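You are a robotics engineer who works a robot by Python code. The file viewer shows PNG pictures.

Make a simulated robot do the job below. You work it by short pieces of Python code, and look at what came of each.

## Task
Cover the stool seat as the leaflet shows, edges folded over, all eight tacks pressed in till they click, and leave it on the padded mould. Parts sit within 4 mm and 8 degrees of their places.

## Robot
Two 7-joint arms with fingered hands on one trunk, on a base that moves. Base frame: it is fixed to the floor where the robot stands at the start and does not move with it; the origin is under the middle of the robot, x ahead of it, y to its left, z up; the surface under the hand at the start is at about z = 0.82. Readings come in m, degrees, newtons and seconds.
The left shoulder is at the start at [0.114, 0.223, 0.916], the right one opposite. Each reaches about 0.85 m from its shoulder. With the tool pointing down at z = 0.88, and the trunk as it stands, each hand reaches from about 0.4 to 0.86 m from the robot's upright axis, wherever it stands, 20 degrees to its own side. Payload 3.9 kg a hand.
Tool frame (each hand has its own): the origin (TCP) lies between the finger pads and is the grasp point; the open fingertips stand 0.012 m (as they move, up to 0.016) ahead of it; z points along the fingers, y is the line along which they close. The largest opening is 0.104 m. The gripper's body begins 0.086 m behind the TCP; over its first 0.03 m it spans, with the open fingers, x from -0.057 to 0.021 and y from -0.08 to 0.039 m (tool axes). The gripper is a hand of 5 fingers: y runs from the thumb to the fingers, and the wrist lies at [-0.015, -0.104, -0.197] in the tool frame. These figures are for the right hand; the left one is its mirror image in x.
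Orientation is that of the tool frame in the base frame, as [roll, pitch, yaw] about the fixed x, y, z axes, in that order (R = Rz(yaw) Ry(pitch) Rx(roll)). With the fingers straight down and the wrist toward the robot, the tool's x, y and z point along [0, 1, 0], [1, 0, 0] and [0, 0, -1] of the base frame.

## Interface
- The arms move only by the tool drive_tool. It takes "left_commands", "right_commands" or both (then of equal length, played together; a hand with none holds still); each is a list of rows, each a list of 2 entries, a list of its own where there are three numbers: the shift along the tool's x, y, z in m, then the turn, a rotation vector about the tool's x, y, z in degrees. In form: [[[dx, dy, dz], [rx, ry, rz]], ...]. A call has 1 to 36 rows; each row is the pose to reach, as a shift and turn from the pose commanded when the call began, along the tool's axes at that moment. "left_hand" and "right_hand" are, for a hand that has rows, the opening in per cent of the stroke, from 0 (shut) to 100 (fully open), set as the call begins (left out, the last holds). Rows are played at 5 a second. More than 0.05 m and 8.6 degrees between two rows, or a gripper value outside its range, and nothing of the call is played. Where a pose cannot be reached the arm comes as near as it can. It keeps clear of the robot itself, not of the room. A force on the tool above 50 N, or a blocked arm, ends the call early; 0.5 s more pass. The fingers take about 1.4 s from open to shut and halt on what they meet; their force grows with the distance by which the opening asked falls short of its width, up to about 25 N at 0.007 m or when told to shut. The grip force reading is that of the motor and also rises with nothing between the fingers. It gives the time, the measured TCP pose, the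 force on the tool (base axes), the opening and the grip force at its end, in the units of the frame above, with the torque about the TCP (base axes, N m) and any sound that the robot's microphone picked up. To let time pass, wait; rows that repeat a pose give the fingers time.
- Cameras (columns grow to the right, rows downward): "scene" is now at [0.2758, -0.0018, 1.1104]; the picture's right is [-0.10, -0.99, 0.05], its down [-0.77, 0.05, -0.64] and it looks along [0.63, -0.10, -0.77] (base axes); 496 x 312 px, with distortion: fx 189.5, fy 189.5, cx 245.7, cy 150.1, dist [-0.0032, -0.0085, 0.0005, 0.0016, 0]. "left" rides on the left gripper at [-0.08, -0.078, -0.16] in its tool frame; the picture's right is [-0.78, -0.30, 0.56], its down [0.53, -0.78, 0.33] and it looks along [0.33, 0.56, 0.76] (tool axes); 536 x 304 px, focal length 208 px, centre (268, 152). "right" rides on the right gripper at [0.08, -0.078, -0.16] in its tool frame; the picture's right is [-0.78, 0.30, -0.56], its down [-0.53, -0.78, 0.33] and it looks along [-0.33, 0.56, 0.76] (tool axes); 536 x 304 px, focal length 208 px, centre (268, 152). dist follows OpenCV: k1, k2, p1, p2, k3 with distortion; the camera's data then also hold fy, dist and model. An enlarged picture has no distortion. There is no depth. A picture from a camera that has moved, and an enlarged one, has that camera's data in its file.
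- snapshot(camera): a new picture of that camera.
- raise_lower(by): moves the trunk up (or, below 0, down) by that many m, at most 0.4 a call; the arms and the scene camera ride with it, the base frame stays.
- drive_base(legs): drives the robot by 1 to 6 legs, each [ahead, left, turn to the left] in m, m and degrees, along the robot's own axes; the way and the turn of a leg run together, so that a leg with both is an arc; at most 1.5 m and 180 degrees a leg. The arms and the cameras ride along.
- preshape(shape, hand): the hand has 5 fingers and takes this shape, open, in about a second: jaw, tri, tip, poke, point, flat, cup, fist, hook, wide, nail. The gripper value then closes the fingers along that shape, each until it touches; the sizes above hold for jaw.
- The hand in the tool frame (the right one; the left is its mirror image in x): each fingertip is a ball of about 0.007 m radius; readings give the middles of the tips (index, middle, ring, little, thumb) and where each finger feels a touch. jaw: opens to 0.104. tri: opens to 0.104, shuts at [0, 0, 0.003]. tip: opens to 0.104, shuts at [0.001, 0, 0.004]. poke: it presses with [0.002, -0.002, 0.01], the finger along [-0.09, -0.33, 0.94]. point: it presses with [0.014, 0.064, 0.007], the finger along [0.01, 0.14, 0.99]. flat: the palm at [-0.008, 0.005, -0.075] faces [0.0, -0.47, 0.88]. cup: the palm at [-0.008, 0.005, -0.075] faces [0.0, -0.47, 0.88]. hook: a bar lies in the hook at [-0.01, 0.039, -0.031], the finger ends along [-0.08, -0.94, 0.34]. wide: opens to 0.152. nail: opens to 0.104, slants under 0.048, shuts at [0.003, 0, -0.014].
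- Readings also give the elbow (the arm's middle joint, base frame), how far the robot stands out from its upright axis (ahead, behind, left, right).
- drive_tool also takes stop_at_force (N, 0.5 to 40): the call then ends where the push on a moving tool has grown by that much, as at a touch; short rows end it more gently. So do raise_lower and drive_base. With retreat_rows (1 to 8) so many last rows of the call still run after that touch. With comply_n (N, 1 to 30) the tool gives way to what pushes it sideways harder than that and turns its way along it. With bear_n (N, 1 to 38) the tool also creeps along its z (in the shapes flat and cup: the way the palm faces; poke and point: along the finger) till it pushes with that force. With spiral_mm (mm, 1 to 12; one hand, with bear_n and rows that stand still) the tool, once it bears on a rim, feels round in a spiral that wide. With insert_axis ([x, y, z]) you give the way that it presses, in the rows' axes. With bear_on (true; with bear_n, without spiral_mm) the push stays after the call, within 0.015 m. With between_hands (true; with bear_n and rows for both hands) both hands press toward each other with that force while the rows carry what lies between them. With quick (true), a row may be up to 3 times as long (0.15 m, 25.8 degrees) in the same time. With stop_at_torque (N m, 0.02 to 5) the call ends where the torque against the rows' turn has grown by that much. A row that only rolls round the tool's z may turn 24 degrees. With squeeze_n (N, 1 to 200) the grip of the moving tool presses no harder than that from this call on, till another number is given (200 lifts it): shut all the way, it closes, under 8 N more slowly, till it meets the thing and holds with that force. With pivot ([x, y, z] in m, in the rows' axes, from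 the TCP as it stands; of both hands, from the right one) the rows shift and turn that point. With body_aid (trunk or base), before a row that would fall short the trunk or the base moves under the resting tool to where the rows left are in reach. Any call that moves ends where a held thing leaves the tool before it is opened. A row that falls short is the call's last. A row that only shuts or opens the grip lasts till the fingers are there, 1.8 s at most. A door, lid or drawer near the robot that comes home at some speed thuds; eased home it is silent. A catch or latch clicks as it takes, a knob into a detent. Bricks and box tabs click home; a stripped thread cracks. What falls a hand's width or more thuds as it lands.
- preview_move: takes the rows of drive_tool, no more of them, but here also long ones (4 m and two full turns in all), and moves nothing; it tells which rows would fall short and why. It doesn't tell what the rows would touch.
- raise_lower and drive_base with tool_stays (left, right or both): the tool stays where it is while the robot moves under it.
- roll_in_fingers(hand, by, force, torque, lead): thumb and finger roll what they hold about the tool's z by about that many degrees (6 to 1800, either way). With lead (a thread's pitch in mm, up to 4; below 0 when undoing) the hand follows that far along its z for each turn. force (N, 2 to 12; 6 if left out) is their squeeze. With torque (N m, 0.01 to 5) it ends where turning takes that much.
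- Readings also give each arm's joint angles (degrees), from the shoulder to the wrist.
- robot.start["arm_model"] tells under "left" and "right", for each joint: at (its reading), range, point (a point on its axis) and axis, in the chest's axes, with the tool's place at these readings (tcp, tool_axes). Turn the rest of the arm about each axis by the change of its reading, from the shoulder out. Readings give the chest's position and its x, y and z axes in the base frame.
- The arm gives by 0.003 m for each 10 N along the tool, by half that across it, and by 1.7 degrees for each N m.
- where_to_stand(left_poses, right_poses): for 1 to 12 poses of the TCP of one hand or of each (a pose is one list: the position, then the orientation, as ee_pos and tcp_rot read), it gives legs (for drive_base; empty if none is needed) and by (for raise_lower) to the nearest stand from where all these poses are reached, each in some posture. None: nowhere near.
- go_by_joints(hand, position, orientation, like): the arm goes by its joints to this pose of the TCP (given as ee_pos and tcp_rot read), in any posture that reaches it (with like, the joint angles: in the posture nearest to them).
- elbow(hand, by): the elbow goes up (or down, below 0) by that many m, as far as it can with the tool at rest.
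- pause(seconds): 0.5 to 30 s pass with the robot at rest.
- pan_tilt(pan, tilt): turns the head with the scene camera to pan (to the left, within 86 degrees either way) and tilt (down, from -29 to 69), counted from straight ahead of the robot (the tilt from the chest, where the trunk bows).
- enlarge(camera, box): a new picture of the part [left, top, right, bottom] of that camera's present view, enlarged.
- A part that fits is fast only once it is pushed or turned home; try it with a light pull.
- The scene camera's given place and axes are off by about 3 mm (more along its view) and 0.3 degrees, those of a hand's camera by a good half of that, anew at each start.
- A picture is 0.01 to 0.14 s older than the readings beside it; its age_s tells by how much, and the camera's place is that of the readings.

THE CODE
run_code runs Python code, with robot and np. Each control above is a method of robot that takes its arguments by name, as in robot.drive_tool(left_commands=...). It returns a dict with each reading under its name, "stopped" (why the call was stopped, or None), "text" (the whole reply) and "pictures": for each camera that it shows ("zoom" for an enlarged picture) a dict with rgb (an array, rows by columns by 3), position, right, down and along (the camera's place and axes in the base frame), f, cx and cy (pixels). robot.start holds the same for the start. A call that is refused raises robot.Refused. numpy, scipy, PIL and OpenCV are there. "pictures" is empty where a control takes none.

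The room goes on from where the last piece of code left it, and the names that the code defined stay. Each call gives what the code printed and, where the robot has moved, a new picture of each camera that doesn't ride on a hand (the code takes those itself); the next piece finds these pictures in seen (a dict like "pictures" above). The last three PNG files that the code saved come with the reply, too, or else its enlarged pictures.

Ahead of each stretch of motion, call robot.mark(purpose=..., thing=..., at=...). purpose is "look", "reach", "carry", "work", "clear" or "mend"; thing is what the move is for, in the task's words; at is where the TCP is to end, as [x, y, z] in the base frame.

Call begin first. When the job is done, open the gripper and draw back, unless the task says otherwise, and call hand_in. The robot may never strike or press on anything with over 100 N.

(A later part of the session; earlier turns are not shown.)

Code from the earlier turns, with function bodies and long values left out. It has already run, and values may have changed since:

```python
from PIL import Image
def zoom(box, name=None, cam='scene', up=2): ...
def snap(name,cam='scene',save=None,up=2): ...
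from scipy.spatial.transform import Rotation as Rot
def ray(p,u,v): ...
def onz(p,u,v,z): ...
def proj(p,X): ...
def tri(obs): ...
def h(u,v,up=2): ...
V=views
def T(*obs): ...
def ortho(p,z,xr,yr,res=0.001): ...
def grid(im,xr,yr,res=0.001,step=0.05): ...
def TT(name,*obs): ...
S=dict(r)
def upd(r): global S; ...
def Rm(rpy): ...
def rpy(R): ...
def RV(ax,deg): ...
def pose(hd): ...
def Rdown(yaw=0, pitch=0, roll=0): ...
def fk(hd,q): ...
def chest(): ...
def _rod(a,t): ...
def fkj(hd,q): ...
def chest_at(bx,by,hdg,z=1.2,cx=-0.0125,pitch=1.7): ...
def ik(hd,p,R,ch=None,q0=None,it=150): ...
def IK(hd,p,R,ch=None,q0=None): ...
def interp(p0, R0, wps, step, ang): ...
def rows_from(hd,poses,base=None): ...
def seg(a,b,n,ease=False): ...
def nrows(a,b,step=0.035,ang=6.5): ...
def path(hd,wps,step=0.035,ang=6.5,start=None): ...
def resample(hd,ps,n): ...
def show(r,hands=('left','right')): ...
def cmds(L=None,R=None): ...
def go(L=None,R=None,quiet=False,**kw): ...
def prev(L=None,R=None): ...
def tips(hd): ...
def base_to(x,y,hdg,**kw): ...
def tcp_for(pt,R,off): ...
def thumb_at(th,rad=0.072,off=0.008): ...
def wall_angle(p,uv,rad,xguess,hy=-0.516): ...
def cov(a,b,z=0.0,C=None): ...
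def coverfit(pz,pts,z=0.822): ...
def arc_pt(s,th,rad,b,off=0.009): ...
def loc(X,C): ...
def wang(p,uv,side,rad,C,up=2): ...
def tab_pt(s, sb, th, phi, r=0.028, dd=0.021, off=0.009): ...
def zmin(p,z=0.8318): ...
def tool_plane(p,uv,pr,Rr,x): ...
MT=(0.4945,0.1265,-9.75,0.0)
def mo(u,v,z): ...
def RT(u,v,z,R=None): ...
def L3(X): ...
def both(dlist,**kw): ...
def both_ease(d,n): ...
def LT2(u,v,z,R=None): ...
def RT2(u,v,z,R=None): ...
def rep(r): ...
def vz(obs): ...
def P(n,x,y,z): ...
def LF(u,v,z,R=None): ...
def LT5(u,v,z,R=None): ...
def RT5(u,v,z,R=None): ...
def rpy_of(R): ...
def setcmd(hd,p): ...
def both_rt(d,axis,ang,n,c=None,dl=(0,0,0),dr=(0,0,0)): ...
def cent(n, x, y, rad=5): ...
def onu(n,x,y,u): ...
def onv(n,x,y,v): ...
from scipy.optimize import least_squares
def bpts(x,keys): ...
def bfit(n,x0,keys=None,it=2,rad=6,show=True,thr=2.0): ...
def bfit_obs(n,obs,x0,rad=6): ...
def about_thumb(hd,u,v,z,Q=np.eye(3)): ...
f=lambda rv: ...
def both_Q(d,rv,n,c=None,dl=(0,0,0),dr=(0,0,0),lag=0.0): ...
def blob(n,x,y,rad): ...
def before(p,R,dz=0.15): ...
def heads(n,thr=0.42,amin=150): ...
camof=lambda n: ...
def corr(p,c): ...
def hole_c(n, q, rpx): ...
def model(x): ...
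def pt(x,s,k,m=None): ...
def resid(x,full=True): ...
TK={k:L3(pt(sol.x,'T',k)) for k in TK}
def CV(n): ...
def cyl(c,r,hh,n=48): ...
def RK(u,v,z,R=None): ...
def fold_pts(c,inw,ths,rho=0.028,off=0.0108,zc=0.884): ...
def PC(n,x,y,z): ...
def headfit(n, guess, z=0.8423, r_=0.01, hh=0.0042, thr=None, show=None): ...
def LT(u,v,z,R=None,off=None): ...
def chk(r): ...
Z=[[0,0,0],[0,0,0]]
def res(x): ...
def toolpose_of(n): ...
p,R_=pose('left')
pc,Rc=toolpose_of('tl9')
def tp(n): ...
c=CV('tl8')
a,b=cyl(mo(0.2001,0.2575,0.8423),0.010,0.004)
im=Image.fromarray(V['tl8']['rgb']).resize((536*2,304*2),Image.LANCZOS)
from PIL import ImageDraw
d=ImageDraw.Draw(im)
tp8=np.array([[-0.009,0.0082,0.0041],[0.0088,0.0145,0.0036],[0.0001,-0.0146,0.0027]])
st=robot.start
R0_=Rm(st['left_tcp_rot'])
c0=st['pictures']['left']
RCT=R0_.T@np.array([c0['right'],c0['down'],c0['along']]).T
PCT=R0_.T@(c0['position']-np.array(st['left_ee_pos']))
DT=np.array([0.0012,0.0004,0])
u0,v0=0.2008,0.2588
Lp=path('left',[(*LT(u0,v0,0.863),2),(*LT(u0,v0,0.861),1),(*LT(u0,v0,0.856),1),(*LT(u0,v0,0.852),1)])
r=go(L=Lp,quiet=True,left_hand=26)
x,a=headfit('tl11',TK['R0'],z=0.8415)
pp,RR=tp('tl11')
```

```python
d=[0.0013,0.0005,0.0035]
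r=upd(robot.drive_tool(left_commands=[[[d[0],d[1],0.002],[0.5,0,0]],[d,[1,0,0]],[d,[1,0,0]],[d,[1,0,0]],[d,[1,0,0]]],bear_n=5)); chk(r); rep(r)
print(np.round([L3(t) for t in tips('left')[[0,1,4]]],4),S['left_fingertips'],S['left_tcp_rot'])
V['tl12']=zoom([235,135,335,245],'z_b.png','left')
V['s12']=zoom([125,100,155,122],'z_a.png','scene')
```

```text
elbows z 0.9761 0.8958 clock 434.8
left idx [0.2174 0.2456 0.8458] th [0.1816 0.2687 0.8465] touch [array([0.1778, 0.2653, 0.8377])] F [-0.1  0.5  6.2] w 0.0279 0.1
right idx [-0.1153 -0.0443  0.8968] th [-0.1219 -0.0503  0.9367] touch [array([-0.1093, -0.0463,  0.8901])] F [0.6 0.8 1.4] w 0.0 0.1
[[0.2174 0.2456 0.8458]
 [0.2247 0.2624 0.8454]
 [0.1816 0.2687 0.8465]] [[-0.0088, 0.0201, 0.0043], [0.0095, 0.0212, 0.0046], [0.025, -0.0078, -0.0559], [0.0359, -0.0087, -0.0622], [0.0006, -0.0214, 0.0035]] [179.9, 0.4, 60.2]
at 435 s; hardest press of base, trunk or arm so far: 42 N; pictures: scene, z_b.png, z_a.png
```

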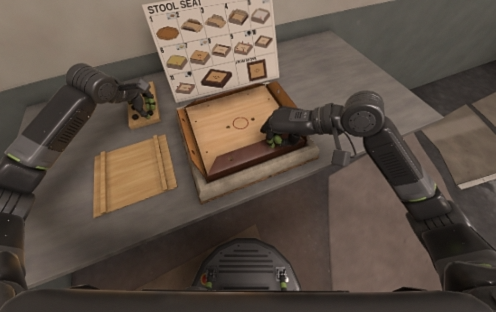

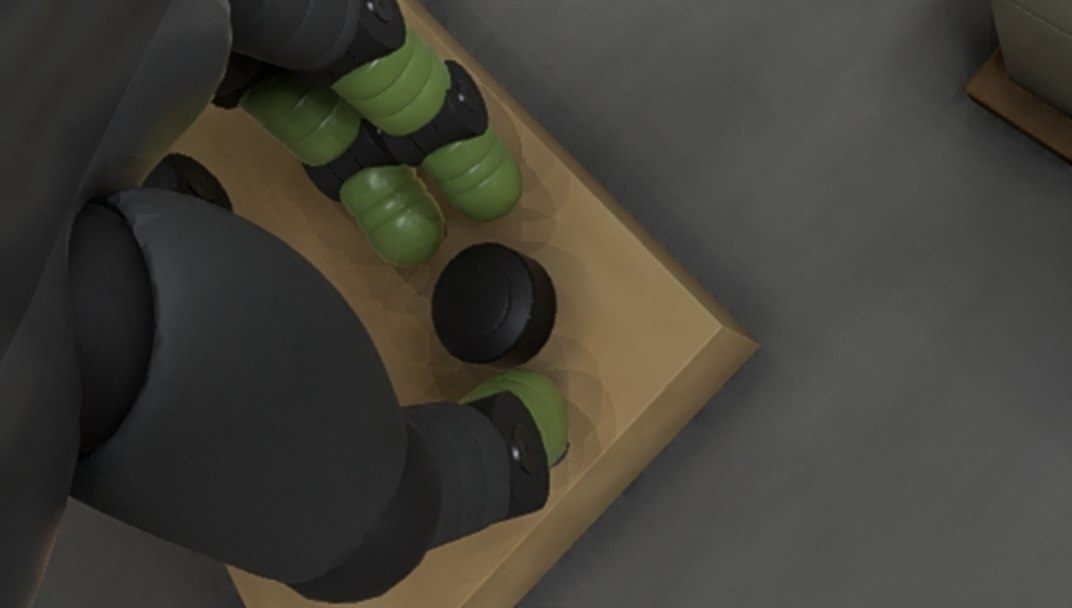

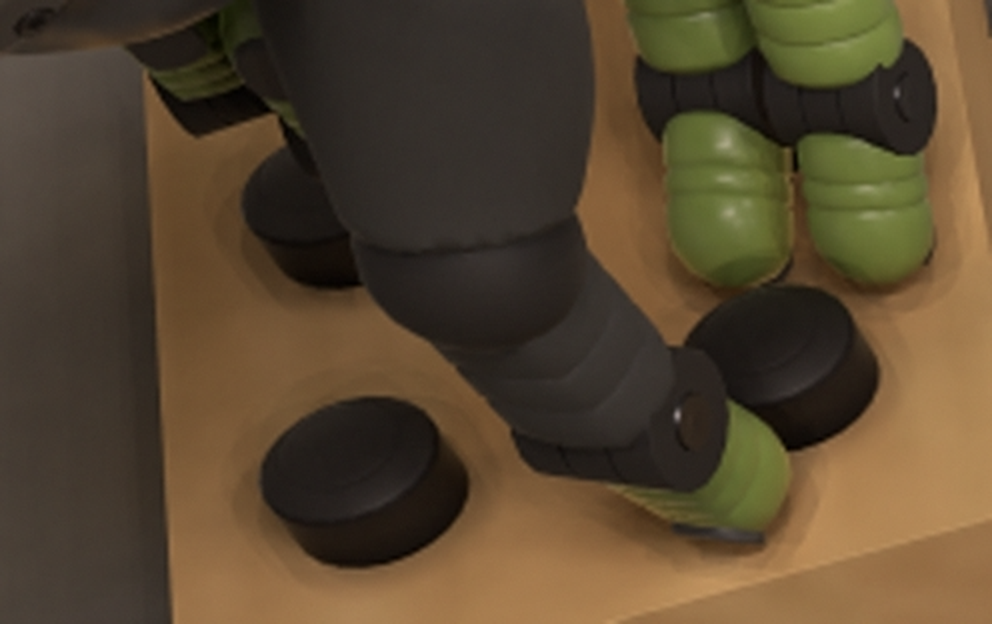

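```python
r=upd(robot.drive_tool(left_commands=[Z,Z],left_hand=0,squeeze_n=5,bear_n=5)); chk(r); rep(r)
print(np.round([L3(t) for t in tips('left')[[0,1,4]]],4),S['left_fingertips'],S['left_tcp_rot'])
V['tl13']=zoom([235,135,335,245],'z_b.png','left')
V['s13']=zoom([125,100,155,122],'z_a.png','scene')
```

```text
elbows z 0.9761 0.8958 clock 435.9
left idx [0.2096 0.2464 0.8485] th [0.1842 0.2644 0.8491] touch [array([0.2089, 0.2494, 0.8438]), array([0.2106, 0.261 , 0.8478]), array([0.1872, 0.2625, 0.845 ])] F [-0.8 -0.   4.2] w 0.0144 4.6
right idx [-0.1153 -0.0446  0.8967] th [-0.122  -0.0506  0.9366] touch [array([-0.1093, -0.047 ,  0.8901])] F [-0.7  0.6  3.1] w 0.0 0.0
[[0.2096 0.2464 0.8485]
 [0.216  0.2627 0.8476]
 [0.1842 0.2644 0.8491]] [[-0.0086, 0.0136, 0.0032], [0.0089, 0.014, 0.004], [0.0252, -0.0064, -0.0568], [0.0368, -0.0083, -0.0636], [-0.0004, -0.0164, 0.0027]] [-179.8, 0.4, 60.1]
at 436 s; hardest press of base, trunk or arm so far: 42 N; pictures: scene, z_b.png, z_a.png
```

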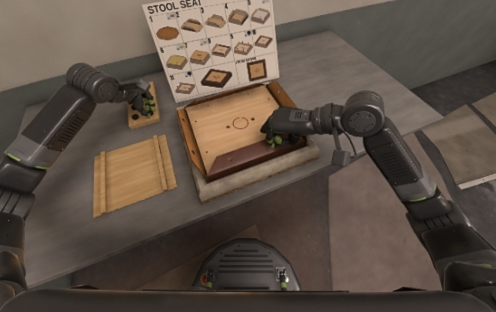

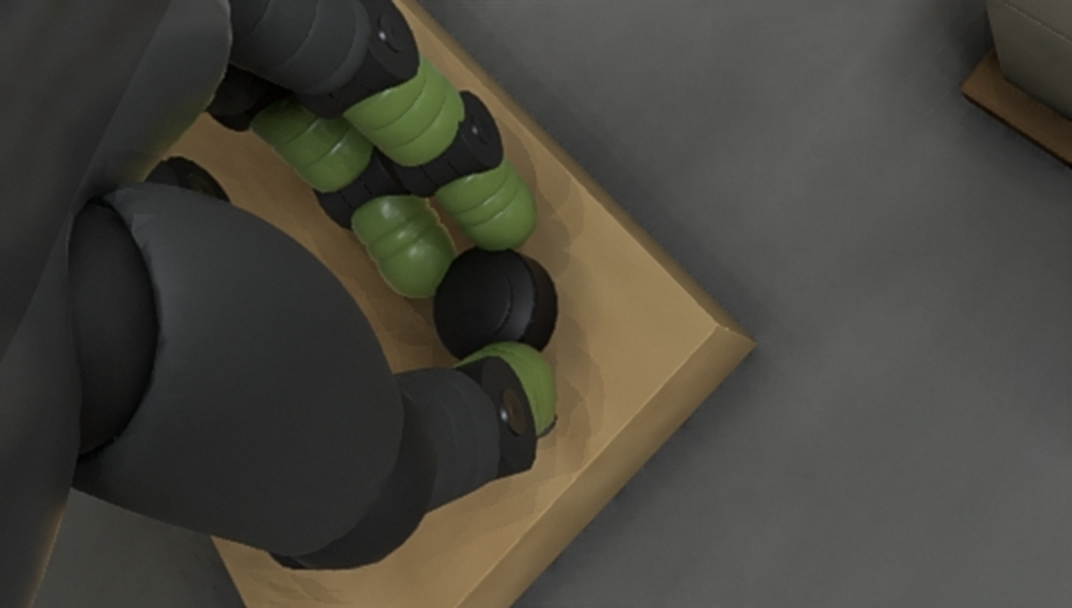

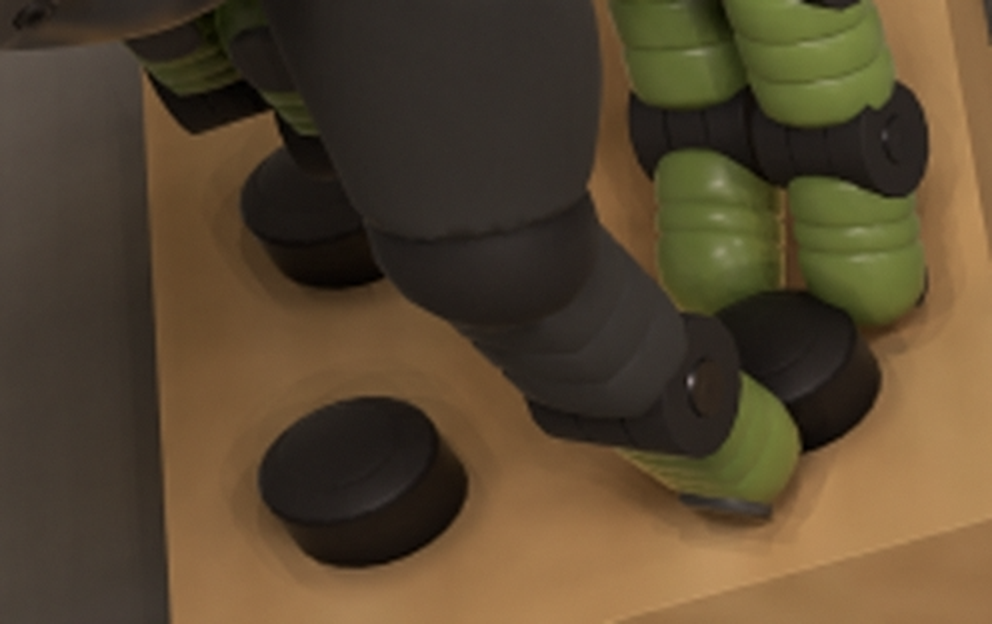

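```python
r=upd(robot.drive_tool(left_commands=[Z,Z,Z],bear_n=8)); chk(r); rep(r)
print(np.round([L3(t) for t in tips('left')[[0,1,4]]],4),S['left_fingertips'],S['left_tcp_rot'])
V['s14']=zoom([125,100,155,122],'z_b.png','scene')
robot.mark(purpose="carry",thing="first tack",at=list(np.round(mo(-0.107,0.068,0.90),4)))
r=upd(robot.drive_tool(left_commands=[[[0,0,-z],[0,0,0]] for z in (0.002,0.004,0.006,0.008)])); chk(r); rep(r)
print(np.round([L3(t) for t in tips('left')[[0,1,4]]],4),S['left_fingertips'],S['left_tcp_rot'])
V['tl15']=zoom([235,135,335,245],'z_c.png','left')
V['s15']=zoom([125,100,155,122],'z_a.png','scene')
```

```text
elbows z 0.977 0.8965 clock 437.0
left idx [0.2092 0.2462 0.848 ] th [0.1845 0.2646 0.8491] touch [array([0.2079, 0.2495, 0.844 ]), array([0.2095, 0.2612, 0.8482]), array([0.1865, 0.2618, 0.8438])] F [ 0.2 -0.9  8.3] w 0.0123 5.3
right idx [-0.1156 -0.0444  0.897 ] th [-0.1223 -0.0505  0.9369] touch [array([-0.1095, -0.0464,  0.89  ])] F [-0.1 -0.   2.8] w 0.0 0.0
[[0.2092 0.2462 0.848 ]
 [0.215  0.262  0.8475]
 [0.1845 0.2646 0.8491]] [[-0.0091, 0.0131, 0.0039], [0.0077, 0.0131, 0.0042], [0.0259, -0.0058, -0.0642], [0.0355, -0.0076, -0.0692], [-0.0004, -0.0164, 0.0027]] [180.0, 0.5, 60.1]
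  elbows z 0.9745 0.8957 clock 438.1
left idx [0.2096 0.2494 0.85  ] th [0.1849 0.2676 0.8513] touch [array([0.2062, 0.2529, 0.8485]), array([0.2107, 0.2643, 0.8505]), array([0.1906, 0.2655, 0.8492])] F [-0.4 -1.1  0. ] w 0.012 5.4
right idx [-0.1152 -0.0445  0.8967] th [-0.1219 -0.0506  0.9365] touch [array([-0.1094, -0.0469,  0.8895])] F [-1.8  0.6  1.5] w 0.0 0.1
[[0.2096 0.2494 0.85  ]
 [0.2154 0.2652 0.8496]
 [0.1849 0.2676 0.8513]] [[-0.0091, 0.0131, 0.0039], [0.0077, 0.0131, 0.0042], [0.0246, -0.0048, -0.0635], [0.0368, -0.0062, -0.0693], [-0.0004, -0.0164, 0.0027]] [-179.7, 0.3, 60.3]
at 438 s; hardest press of base, trunk or arm so far: 42 N; pictures: scene, z_b.png, z_c.png, z_a.png
```

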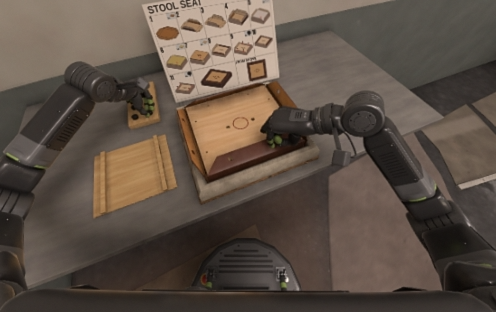

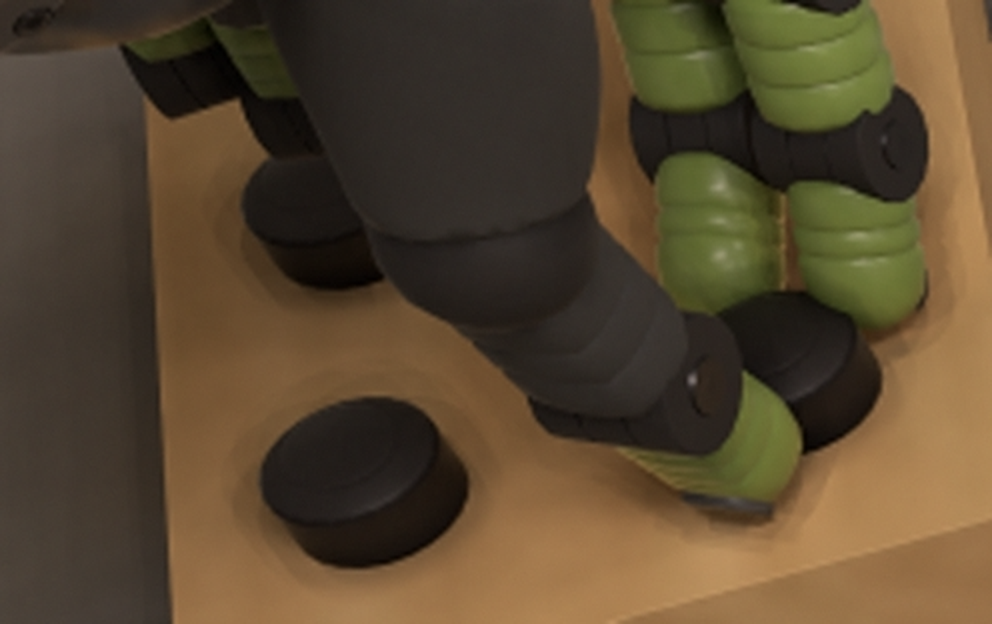

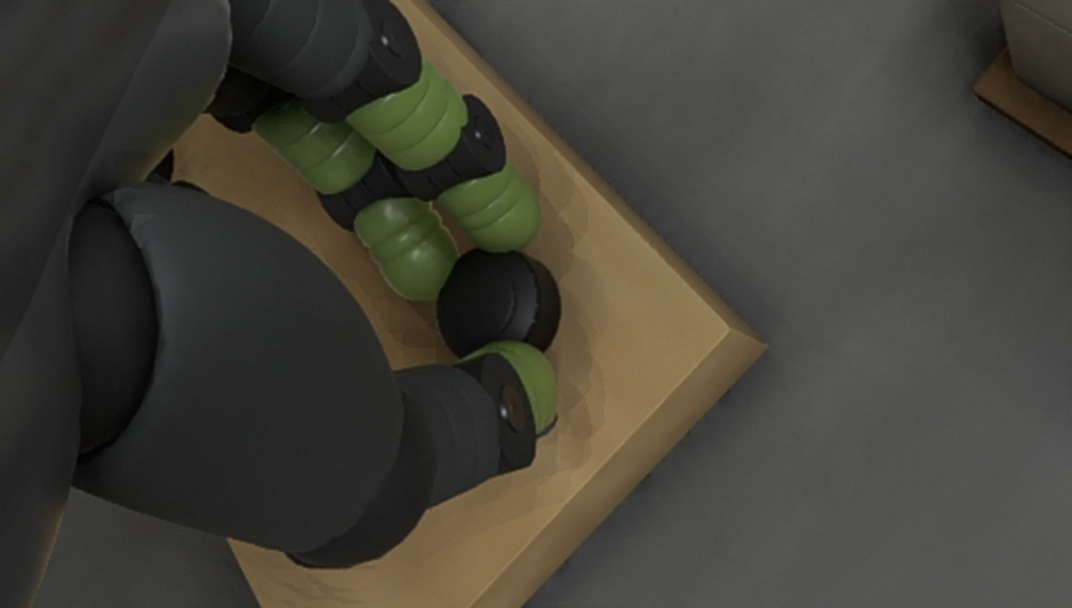

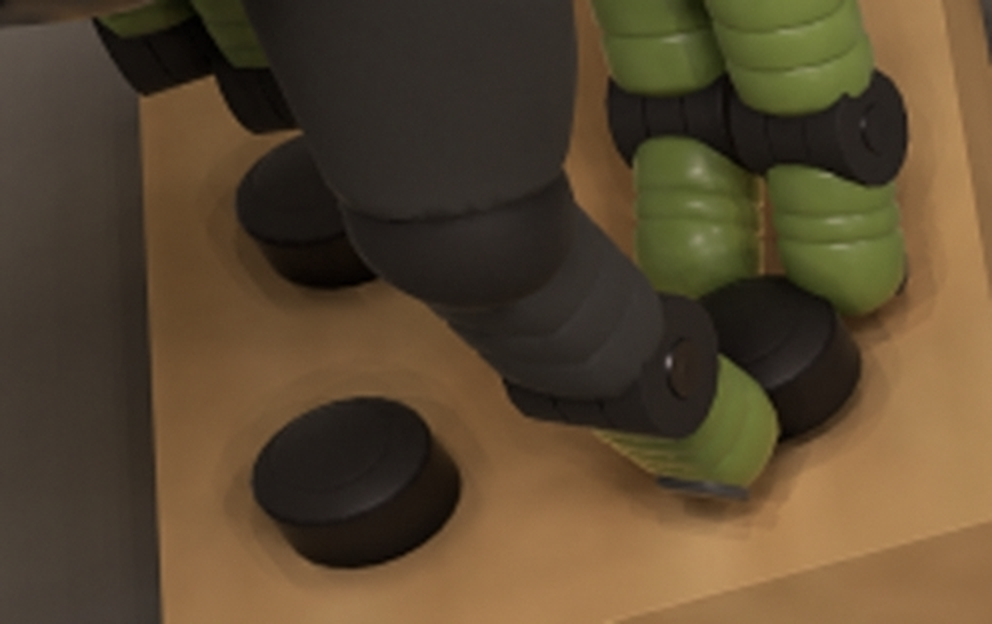

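```python
r=upd(robot.drive_tool(left_commands=[[[-0.001,0,-z],[0,0,0]] for z in (0.004,0.009,0.015,0.023,0.033)])); chk(r); rep(r)
print(np.round([L3(t) for t in tips('left')[[0,1,4]]],4),S['left_fingertips'],S['left_tcp_rot'])
V['tl16']=zoom([235,135,335,245],'z_c.png','left')
V['s16']=zoom([122,92,158,118],'z_a.png','scene')
```

```text
elbows z 0.9881 0.8957 clock 439.6
left idx [0.2094 0.2465 0.8827] th [0.1847 0.2648 0.884 ] touch [array([0.2058, 0.2501, 0.8817]), array([0.2114, 0.2613, 0.8831]), array([0.1899, 0.263 , 0.882 ])] F [0.3 0.6 0.3] w 0.012 4.9
right idx [-0.1127 -0.0443  0.8961] th [-0.1215 -0.0506  0.9363] touch [array([-0.1064, -0.0455,  0.8895])] F [-0.5  0.   1.7] w 0.0 0.1
[[0.2094 0.2465 0.8827]
 [0.2151 0.2623 0.8823]
 [0.1847 0.2648 0.884 ]] [[-0.0091, 0.0131, 0.0039], [0.0077, 0.0131, 0.0042], [0.0246, -0.0048, -0.0635], [0.0368, -0.0062, -0.0693], [-0.0004, -0.0164, 0.0027]] [-179.7, 0.3, 60.3]
at 440 s; hardest press of base, trunk or arm so far: 42 N; pictures: scene, z_c.png, z_a.png
```

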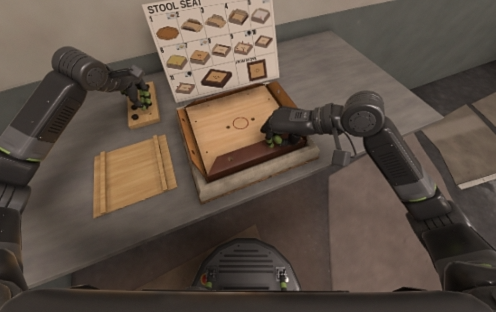

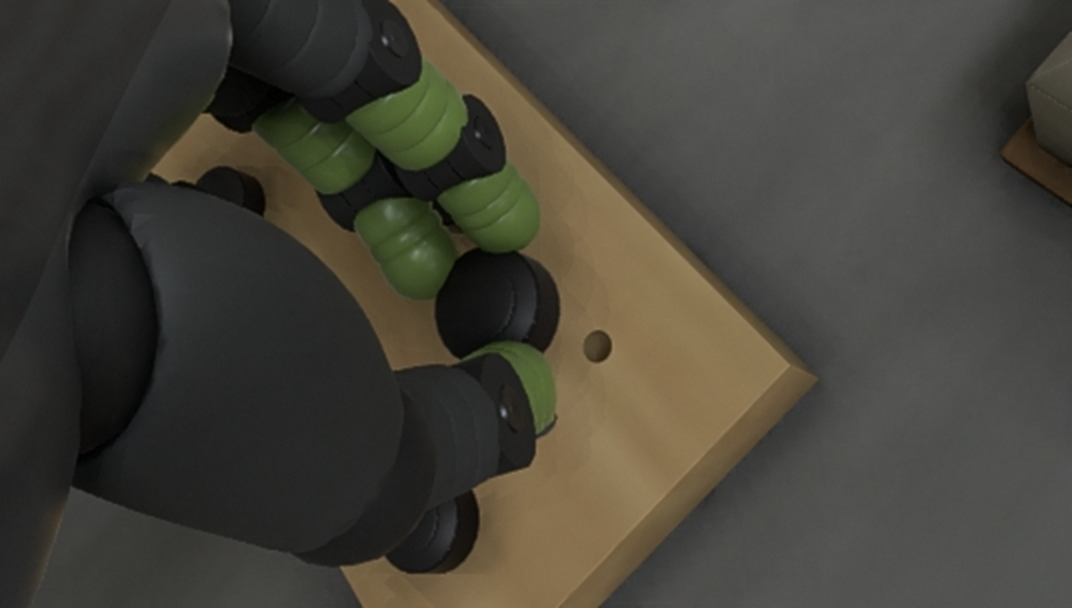

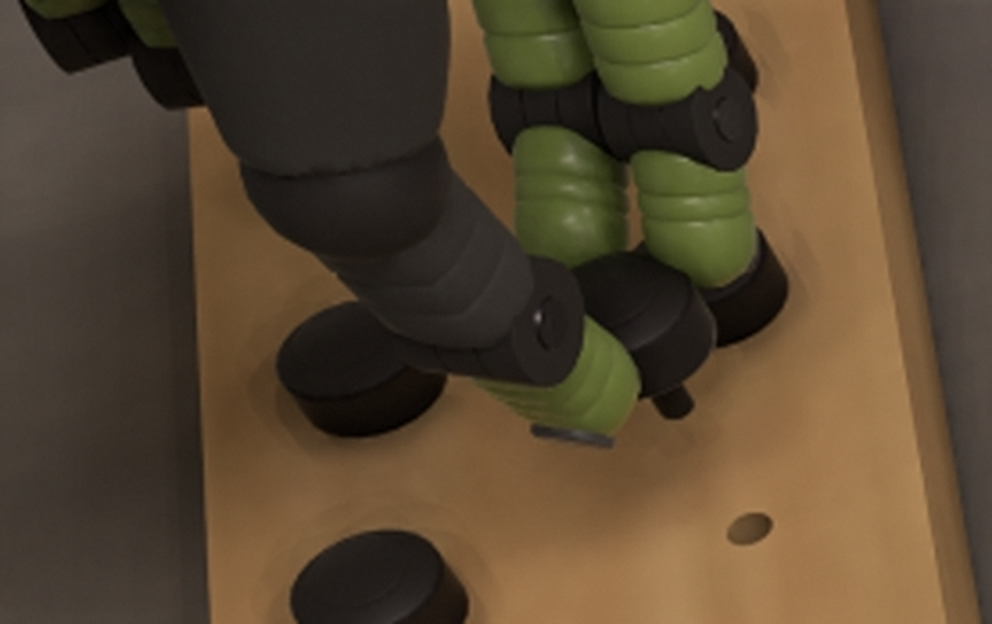

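```python
pp,RR=tp('tl16')
print('holder hole: left cam',PC('tl16',597,346,0.8375),' scene',PC('s16',750,528,0.8375),'tcp',np.round(L3(pp),4))
print('tri hole',np.round(L3(tri([(CV('tl16'),*h(597,346)),(CV('s16'),*h(750,528))])[0]),4) if False else '')
RI=Rdown(MT[2]-22,-0.3)
GO=(-0.0005,0.0,0.003)
tgt=(-0.107,0.068)
robot.mark(purpose="carry",thing="first tack",at=list(np.round(LT(*tgt,0.895,RI)[0],4)))
Lp=path('left',[(*LT(0.195,0.255,0.915,RI),1),(*LT(0.175,0.245,0.945,RI),1),(*LT(0.14,0.225,0.963,RI),2),(*LT(-0.05,0.103,0.963,RI),7),(*LT(-0.09,0.078,0.952,RI),2),(*LT(-0.105,0.069,0.935,RI),1),(*LT(*tgt,0.922,RI),1)])
prev(L=Lp)
r=go(L=Lp,quiet=True); chk(r); rep(r)
V['tl17']=zoom([235,135,335,245],'z_c.png','left')
V['s17']=zoom([205,135,265,180],'z_a.png','scene')
```

```text
holder hole: left cam [0.2002 0.2582 0.8375]  scene [0.2013 0.2591 0.8375] tcp [0.2007 0.2587 0.8862]
tri hole 
every row is in reach
left fingertips at the last pose, as now bent (base frame): [[0.408, 0.198, 0.92], [0.417, 0.212, 0.92], [0.411, 0.236, 0.988], [0.416, 0.247, 0.993], [0.388, 0.221, 0.921]]
  elbows z 1.1139 0.8965 clock 443.2
left idx [-0.0988  0.0533  0.9172] th [-0.1218  0.0726  0.9199] touch [array([-0.1023,  0.057 ,  0.9168]), array([-0.0978,  0.0681,  0.9177]), array([-0.1173,  0.0705,  0.9182])] F [ 0.1 -0.2 -0.9] w 0.0111 5.0
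right idx [-0.113  -0.0446  0.8961] th [-0.1215 -0.0507  0.9366] touch [array([-0.1073, -0.0466,  0.8901])] F [-1.3 -0.7  2.7] w 0.0 0.2
at 443 s; hardest press of base, trunk or arm so far: 42 N; pictures: scene, z_c.png, z_a.png
```

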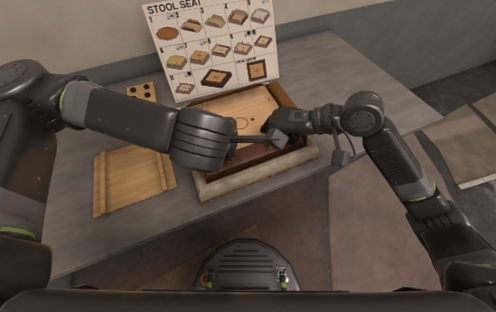

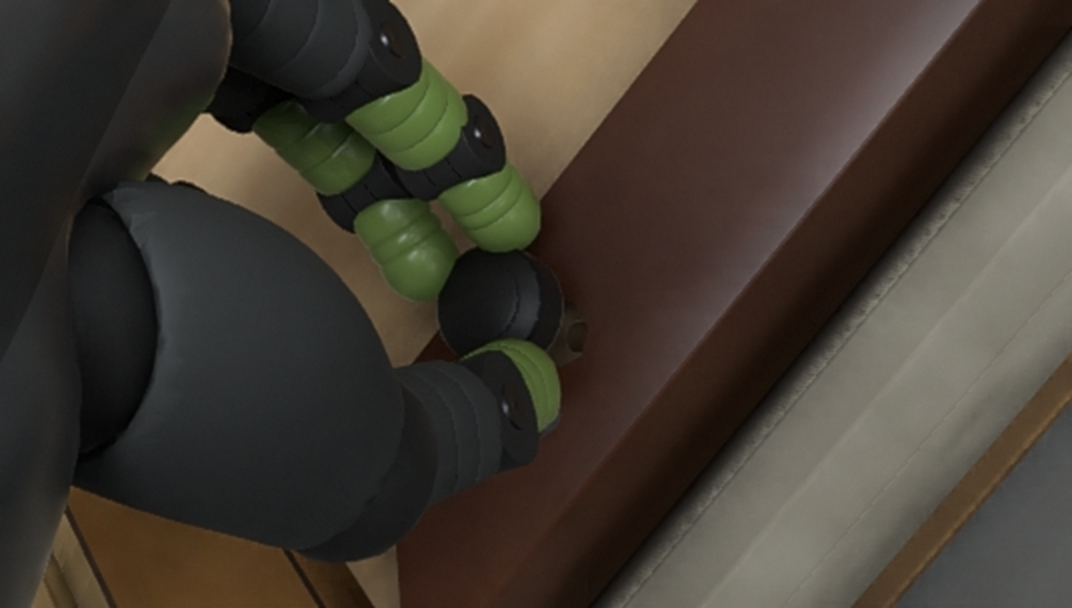

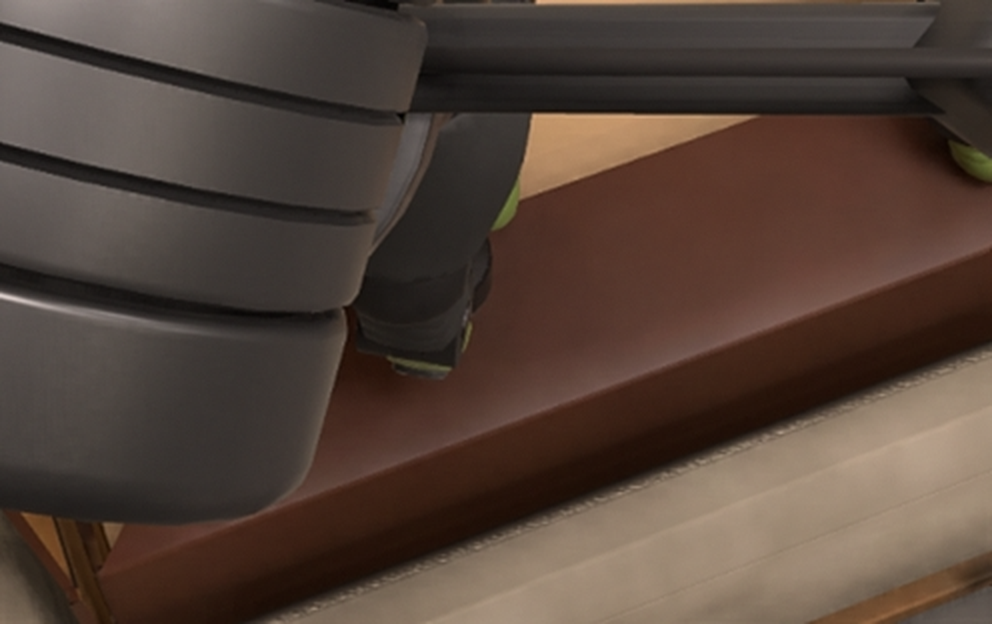

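```python
V['tl18']=zoom([280,175,320,205],'z_c.png','left')
pr=snap('rh_a','right','z_b.png',2)
q=proj(CV('rh_a'),mo(-0.107,0.068,0.89))[0];print(q)
x,y=int(q[0]),int(q[1]);V['tr18']=zoom([max(x-30,0),max(y-22,0),min(x+30,535),min(y+18,303)],'z_a.png','right')
print(np.round(L3(tp('tl18')[0]),4))
```

```text
[218.5413 107.1046]
[-0.1075  0.0653  0.9234]
at 443 s; hardest press of base, trunk or arm so far: 42 N; pictures: z_c.png, z_b.png, z_a.png
```

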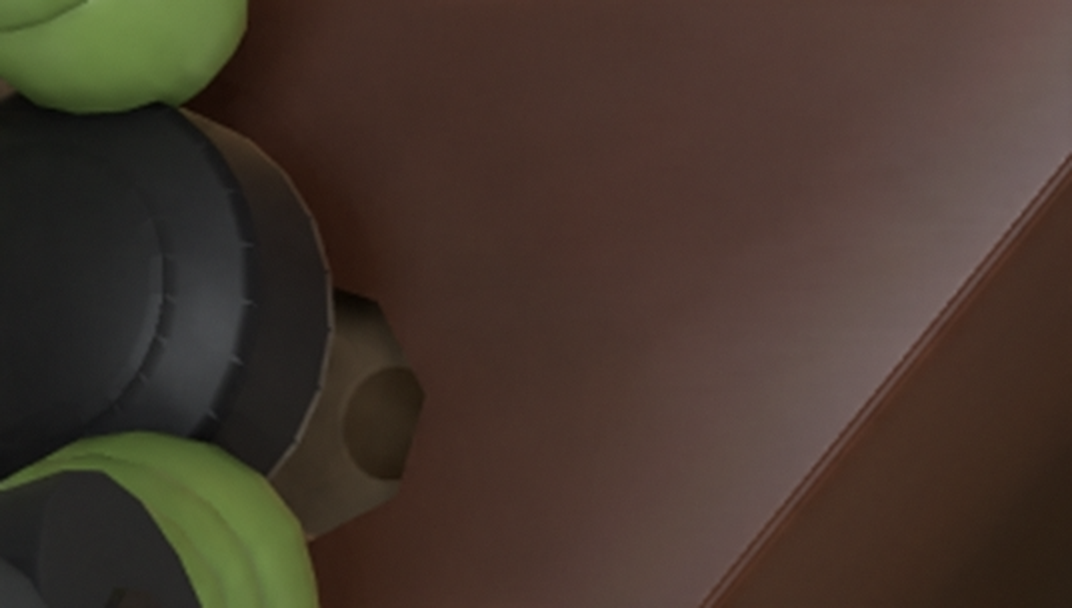

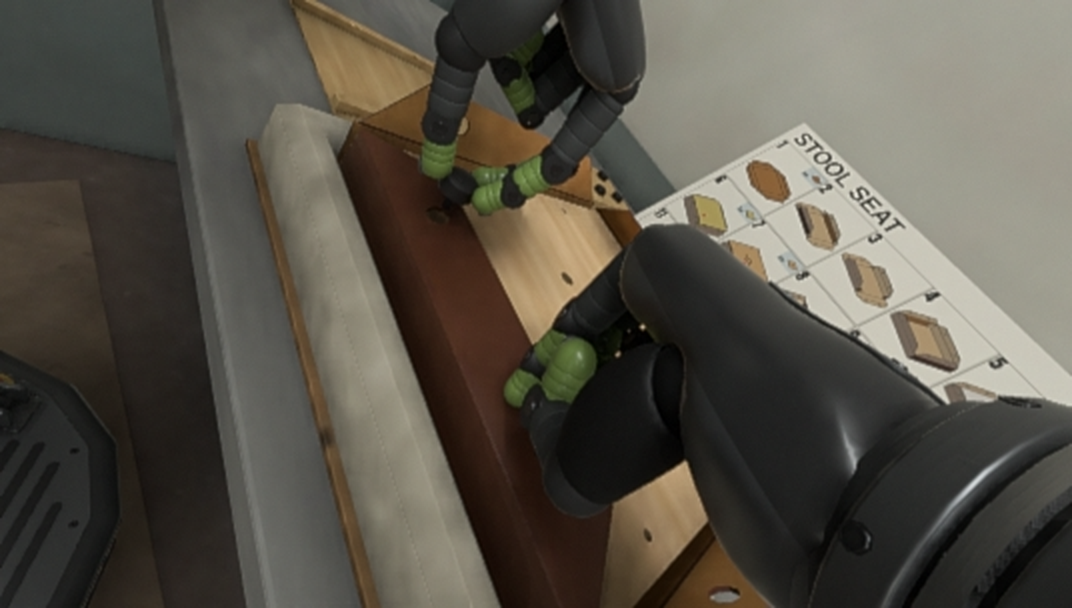

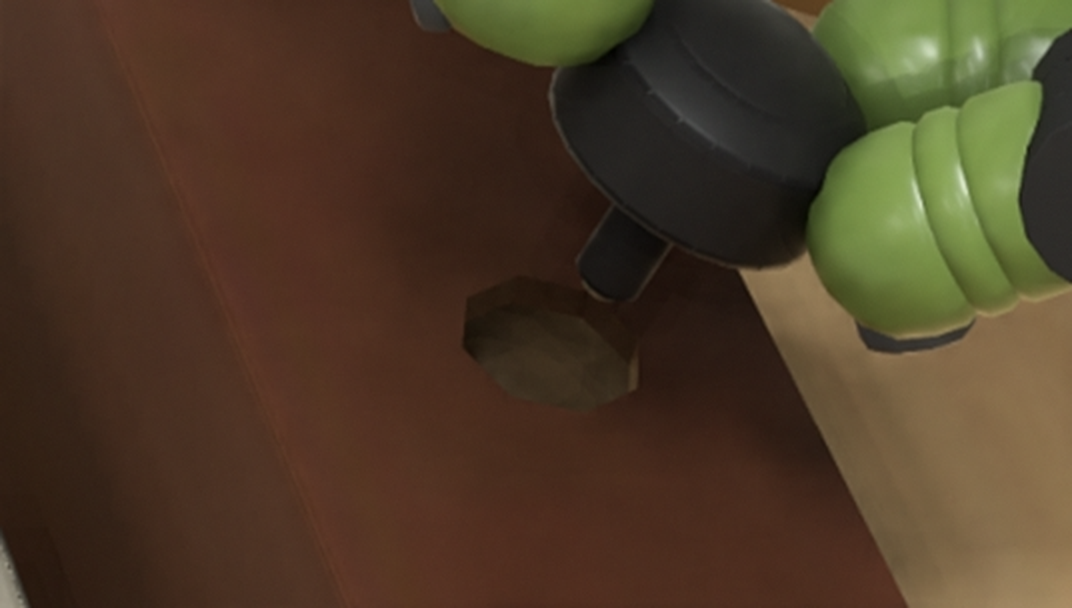

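```python
def TC(*obs):
    o=tri([(CV(n),*h(u,v)) for n,u,v in obs]); 
    return o
V['tr18b']=zoom([205,75,255,115],'z_a.png','right')
V['tl18b']=zoom([262,170,312,205],'z_c.png','left')
print('board hole',PC('tl18',391,422,0.881))
print('flap hole',TC(('tl18',305,410),('tr18',551,343)))
```

```text
board hole [-0.107   0.0649  0.881 ]
flap hole (array([0.3988, 0.2093, 0.8917]), [0.0001, 0.0001])
at 443 s; hardest press of base, trunk or arm so far: 42 N; pictures: z_a.png, z_c.png
```

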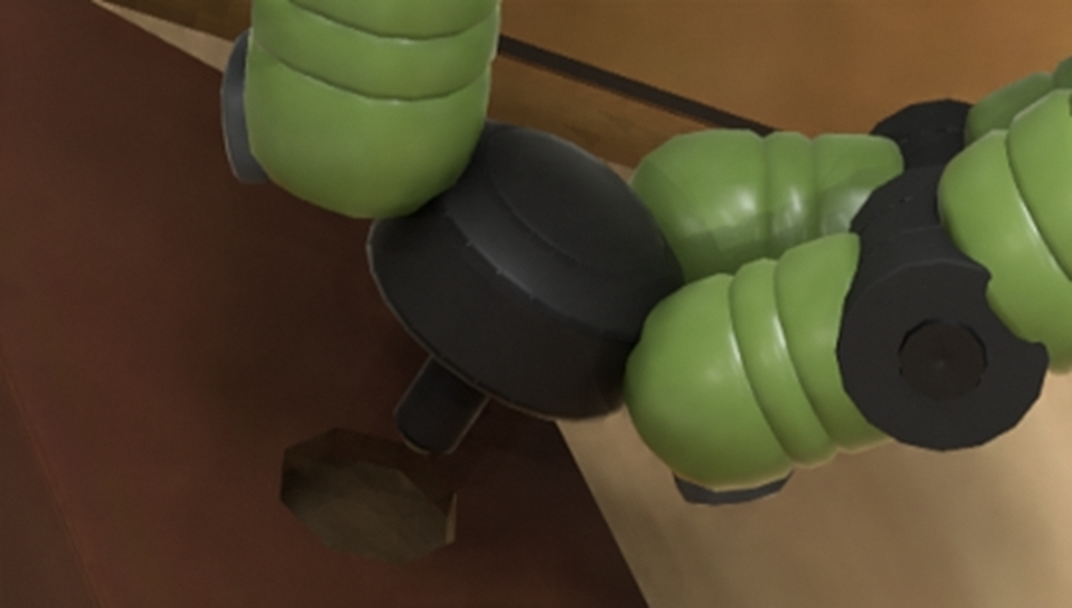

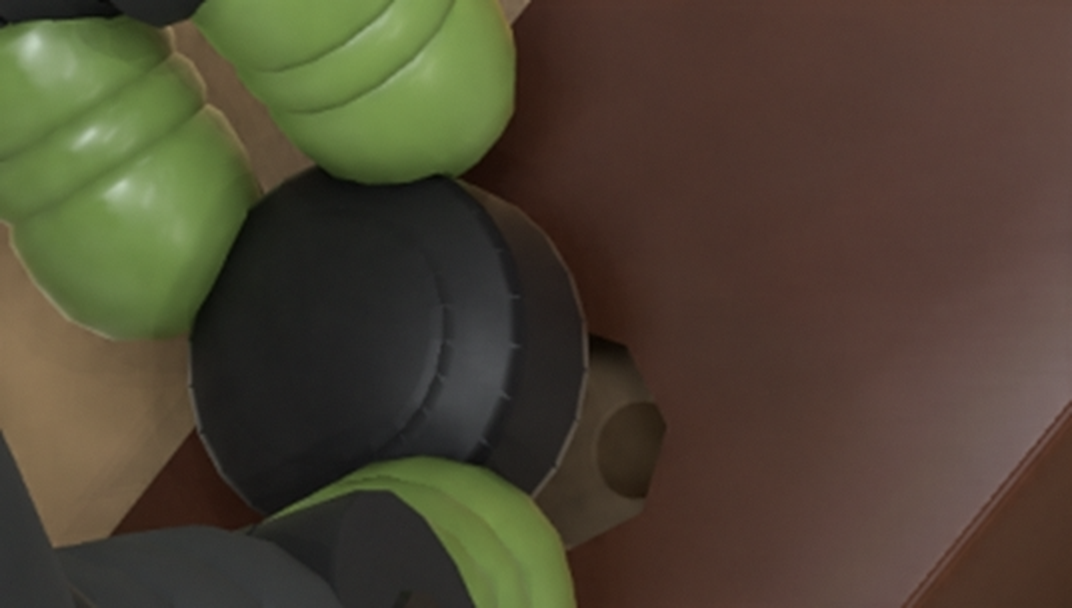

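```python
def tack_frame(x):
    ax=np.array([np.tan(np.radians(x[3])),np.tan(np.radians(x[4])),1.0]);ax/=np.linalg.norm(ax)
    e1=np.cross([0,1,0],ax);e1/=np.linalg.norm(e1);return np.array(x[:3]),e1,np.cross(ax,e1),ax
def tack_ring(x,dz,r_=0.010,n=180):
    c,e1,e2,ax=tack_frame(x);a=np.linspace(0,2*np.pi,n,endpoint=False)
    return np.array([mo(*q) for q in c+ax*dz+r_*(np.outer(np.cos(a),e1)+np.outer(np.sin(a),e2))])
def pdist(c,ring,pts):
    pp=proj(c,ring);out=[]
    for q in pts:
        q=np.array(h(*q));a=pp;b=np.roll(pp,-1,0);t=np.clip(((q-a)*(b-a)).sum(1)/((b-a)**2).sum(1),0,1);dd=q-(a+t[:,None]*(b-a));i=np.argmin((dd**2).sum(1))
        out.append(np.linalg.norm(dd[i])*np.sign(dd[i]@(q-pp.mean(0)))/c['f']*200)
    return out
def tackfit(obs,x0,pin=None,L=None):
    # x: head-bottom centre (u,v,z), tilt toward u, tilt toward v, head height, pin length
    cs={n:CV(n) for n,_,_ in obs}
    def res(x):
        o=[]
        for n,kind,pts in obs:
            if kind=='pin':
                c,e1,e2,ax=tack_frame(x);o+=list((proj(cs[n],mo(*(c-ax*x[6])))[0]-np.array(h(*pts)))/cs[n]['f']*200*2)
            else: o+=pdist(cs[n],tack_ring(x,x[5] if kind=='top' else 0),pts)
        o+=[(x[5]-0.008)*300,(x[6]-(L or 0.013))*(1000 if L else 20),x[3]*0.005,x[4]*0.005]
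        return np.array(o)
    s=least_squares(res,np.r_[x0,0,0,0.008,0.013],x_scale=[1e-3]*3+[3,3,1e-3,1e-3]);x=s.x;c,e1,e2,ax=tack_frame(x)
    print('head bottom',np.round(x[:3],4),'tilt',np.round(x[3:5],1),'h,L',np.round(x[5:],4),'pin tip',np.round(c-ax*x[6],4),'rms',round(float(np.sqrt(np.mean(s.fun**2))),2));return x,c-ax*x[6]
obs=[('tl18b','top',[(189,375),(200,440),(240,495),(250,208),(315,168),(455,180),(505,245),(522,320),(510,400),(485,450)]),
('tl18b','bot',[(520,210),(565,265),(587,335),(580,405),(555,470)]),
('tr18b','bot',[(366,250),(378,290),(410,335),(470,385),(530,412),(580,420),(615,408)]),
('tr18b','top',[(445,215),(468,245),(500,275),(535,300),(580,325),(492,120),(545,132),(605,162),(675,262)]),
('tr18b','pin',(423,432))]
x,tip=tackfit(obs,[-0.107,0.065,0.908])
print('flap hole',np.round(L3(TC(('tl18',305,410),('tr18',551,343))[0]),4))
pp,RR=tp('tl18b');print('tip in tool',np.round(RR.T@(mo(*tip)-pp),4),'head bottom in tool',np.round(RR.T@(mo(*x[:3])-pp),4))
```

```text
head bottom [-0.1095  0.0638  0.9117] tilt [-3.6 -2.5] h,L [0.0084 0.0123] pin tip [-0.1088  0.0643  0.8994] rms 0.21
flap hole [-0.1083  0.0654  0.8917]
tip in tool [-0.0014 -0.0007  0.024 ] head bottom in tool [-0.0022 -0.0012  0.0117]
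at 443 s; hardest press of base, trunk or arm so far: 42 N; pictures: none, as the robot has not moved
```

```python
robot.mark(purpose="work",thing="near flap held flat",at=list(np.round(pose('right')[0]-[0,0,0.005],4)))
r=upd(robot.drive_tool(right_commands=[Z,Z,Z,Z],bear_n=5,bear_on=True)); chk(r); rep(r);print(S['right_fingertips'][0])
V['tr19']=zoom([205,75,255,115],'z_a.png','right')
V['tl19']=zoom([262,170,312,205],'z_c.png','left')
```

```text
elbows z 1.1139 0.8959 clock 444.1
left idx [-0.0988  0.0531  0.9172] th [-0.1217  0.0724  0.9199] touch [array([-0.1026,  0.0576,  0.9178]), array([-0.0972,  0.0683,  0.918 ]), array([-0.1175,  0.07  ,  0.9169])] F [ 0.7 -0.6 -0.3] w 0.0111 5.1
right idx [-0.1128 -0.0454  0.8935] th [-0.1213 -0.0514  0.934 ] touch [array([-0.1062, -0.0459,  0.887 ])] F [-0.3 -0.5  2.7] w 0.0 0.1
[0.0035, -0.007, -0.0001]
at 444 s; hardest press of base, trunk or arm so far: 42 N; pictures: scene, z_a.png, z_c.png
```

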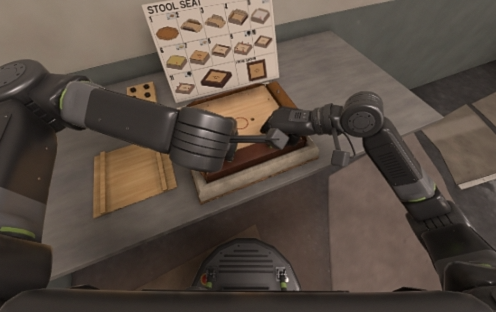

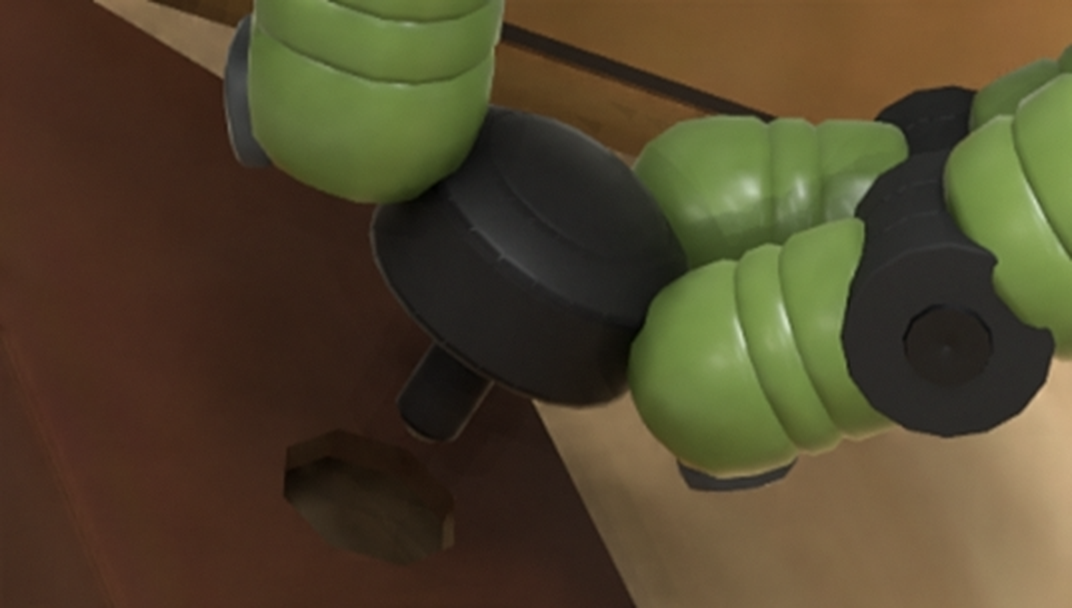

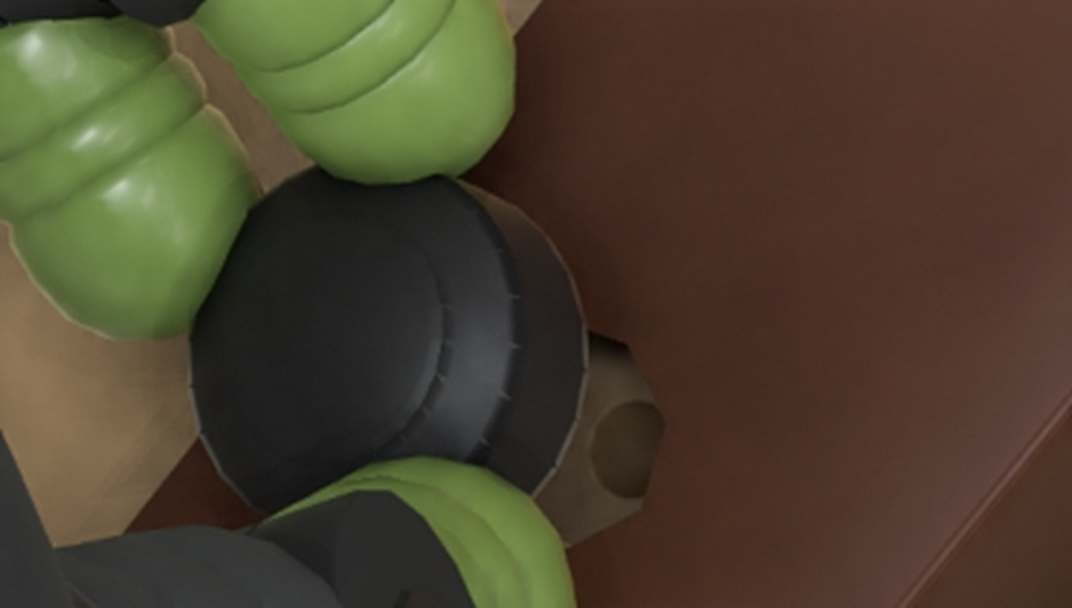

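```python
print('board hole',PC('tl19',634,450,0.881),'flap hole R',PC('tr19',369,497,0.889))
pp,RR=tp('tl19');print(np.round(L3(pp),4),np.round(L3(pose('left')[0]),4))
PIN=np.array([-0.0014,-0.0007,0.024])
def LP(u,v,z,R): return (tcp_for(mo(u,v,z),R,PIN),R)
def set_from_pic(n):
    pp,RR=tp(n);setcmd('left',(pp,RR));return pp,RR
def upright(RR,tu,tv,k=0.7):
    ax=mo(np.tan(np.radians(tu))*k,np.tan(np.radians(tv))*k,1)-mo(0,0,0);ax/=np.linalg.norm(ax);w=np.cross(ax,[0,0,1]);return Rot.from_rotvec(w).as_matrix()@RR
pp,RR=set_from_pic('tl19');RI2=upright(RR,-3.6,-2.5)
hu,hv=-0.1068,0.0652
robot.mark(purpose="work",thing="first tack into the near flap's left hole",at=list(np.round(LP(hu,hv,0.872,RI2)[0],4)))
Lp=[LP(hu,hv,z,RI2) for z in (0.896,0.891,0.887,0.884,0.882,0.880,0.878,0.876)]
r=go(L=Lp,quiet=True,stop_at_force=3); chk(r); rep(r)
V['tr20']=zoom([200,82,250,122],'z_a.png','right')
V['tl20']=zoom([262,170,312,205],'z_c.png','left')
pp,RR=tp('tl20');print('pin',np.round(L3(pp+RR@PIN),4))
```

```text
board hole [-0.1069  0.0649  0.881 ] flap hole R [-0.1036  0.0697  0.889 ]
[-0.1075  0.065   0.9234] [-0.1081  0.0669  0.9226]
  >> stopped in row 8 (left hand): the force on the tool changed by as much as was asked; the commanded pose now lies on the row's line, as far along as the tool got
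  elbows z 1.0923 0.8959 clock 446.3
left idx [-0.096   0.0572  0.8995] th [-0.1187  0.0766  0.9026] touch [array([-0.0993,  0.0608,  0.9013]), array([-0.0948,  0.073 ,  0.9003]), array([-0.114 ,  0.0748,  0.9013])] F [ 0.3 -0.8  1.2] w 0.0131 5.0
right idx [-0.1128 -0.045   0.8924] th [-0.1206 -0.0513  0.9324] touch [array([-0.1111, -0.0405,  0.8857])] F [-0.3  0.9  5.7] w 0.0 0.0
pin [-0.1067  0.0692  0.8801]
at 446 s; hardest press of base, trunk or arm so far: 42 N; pictures: scene, z_a.png, z_c.png
```

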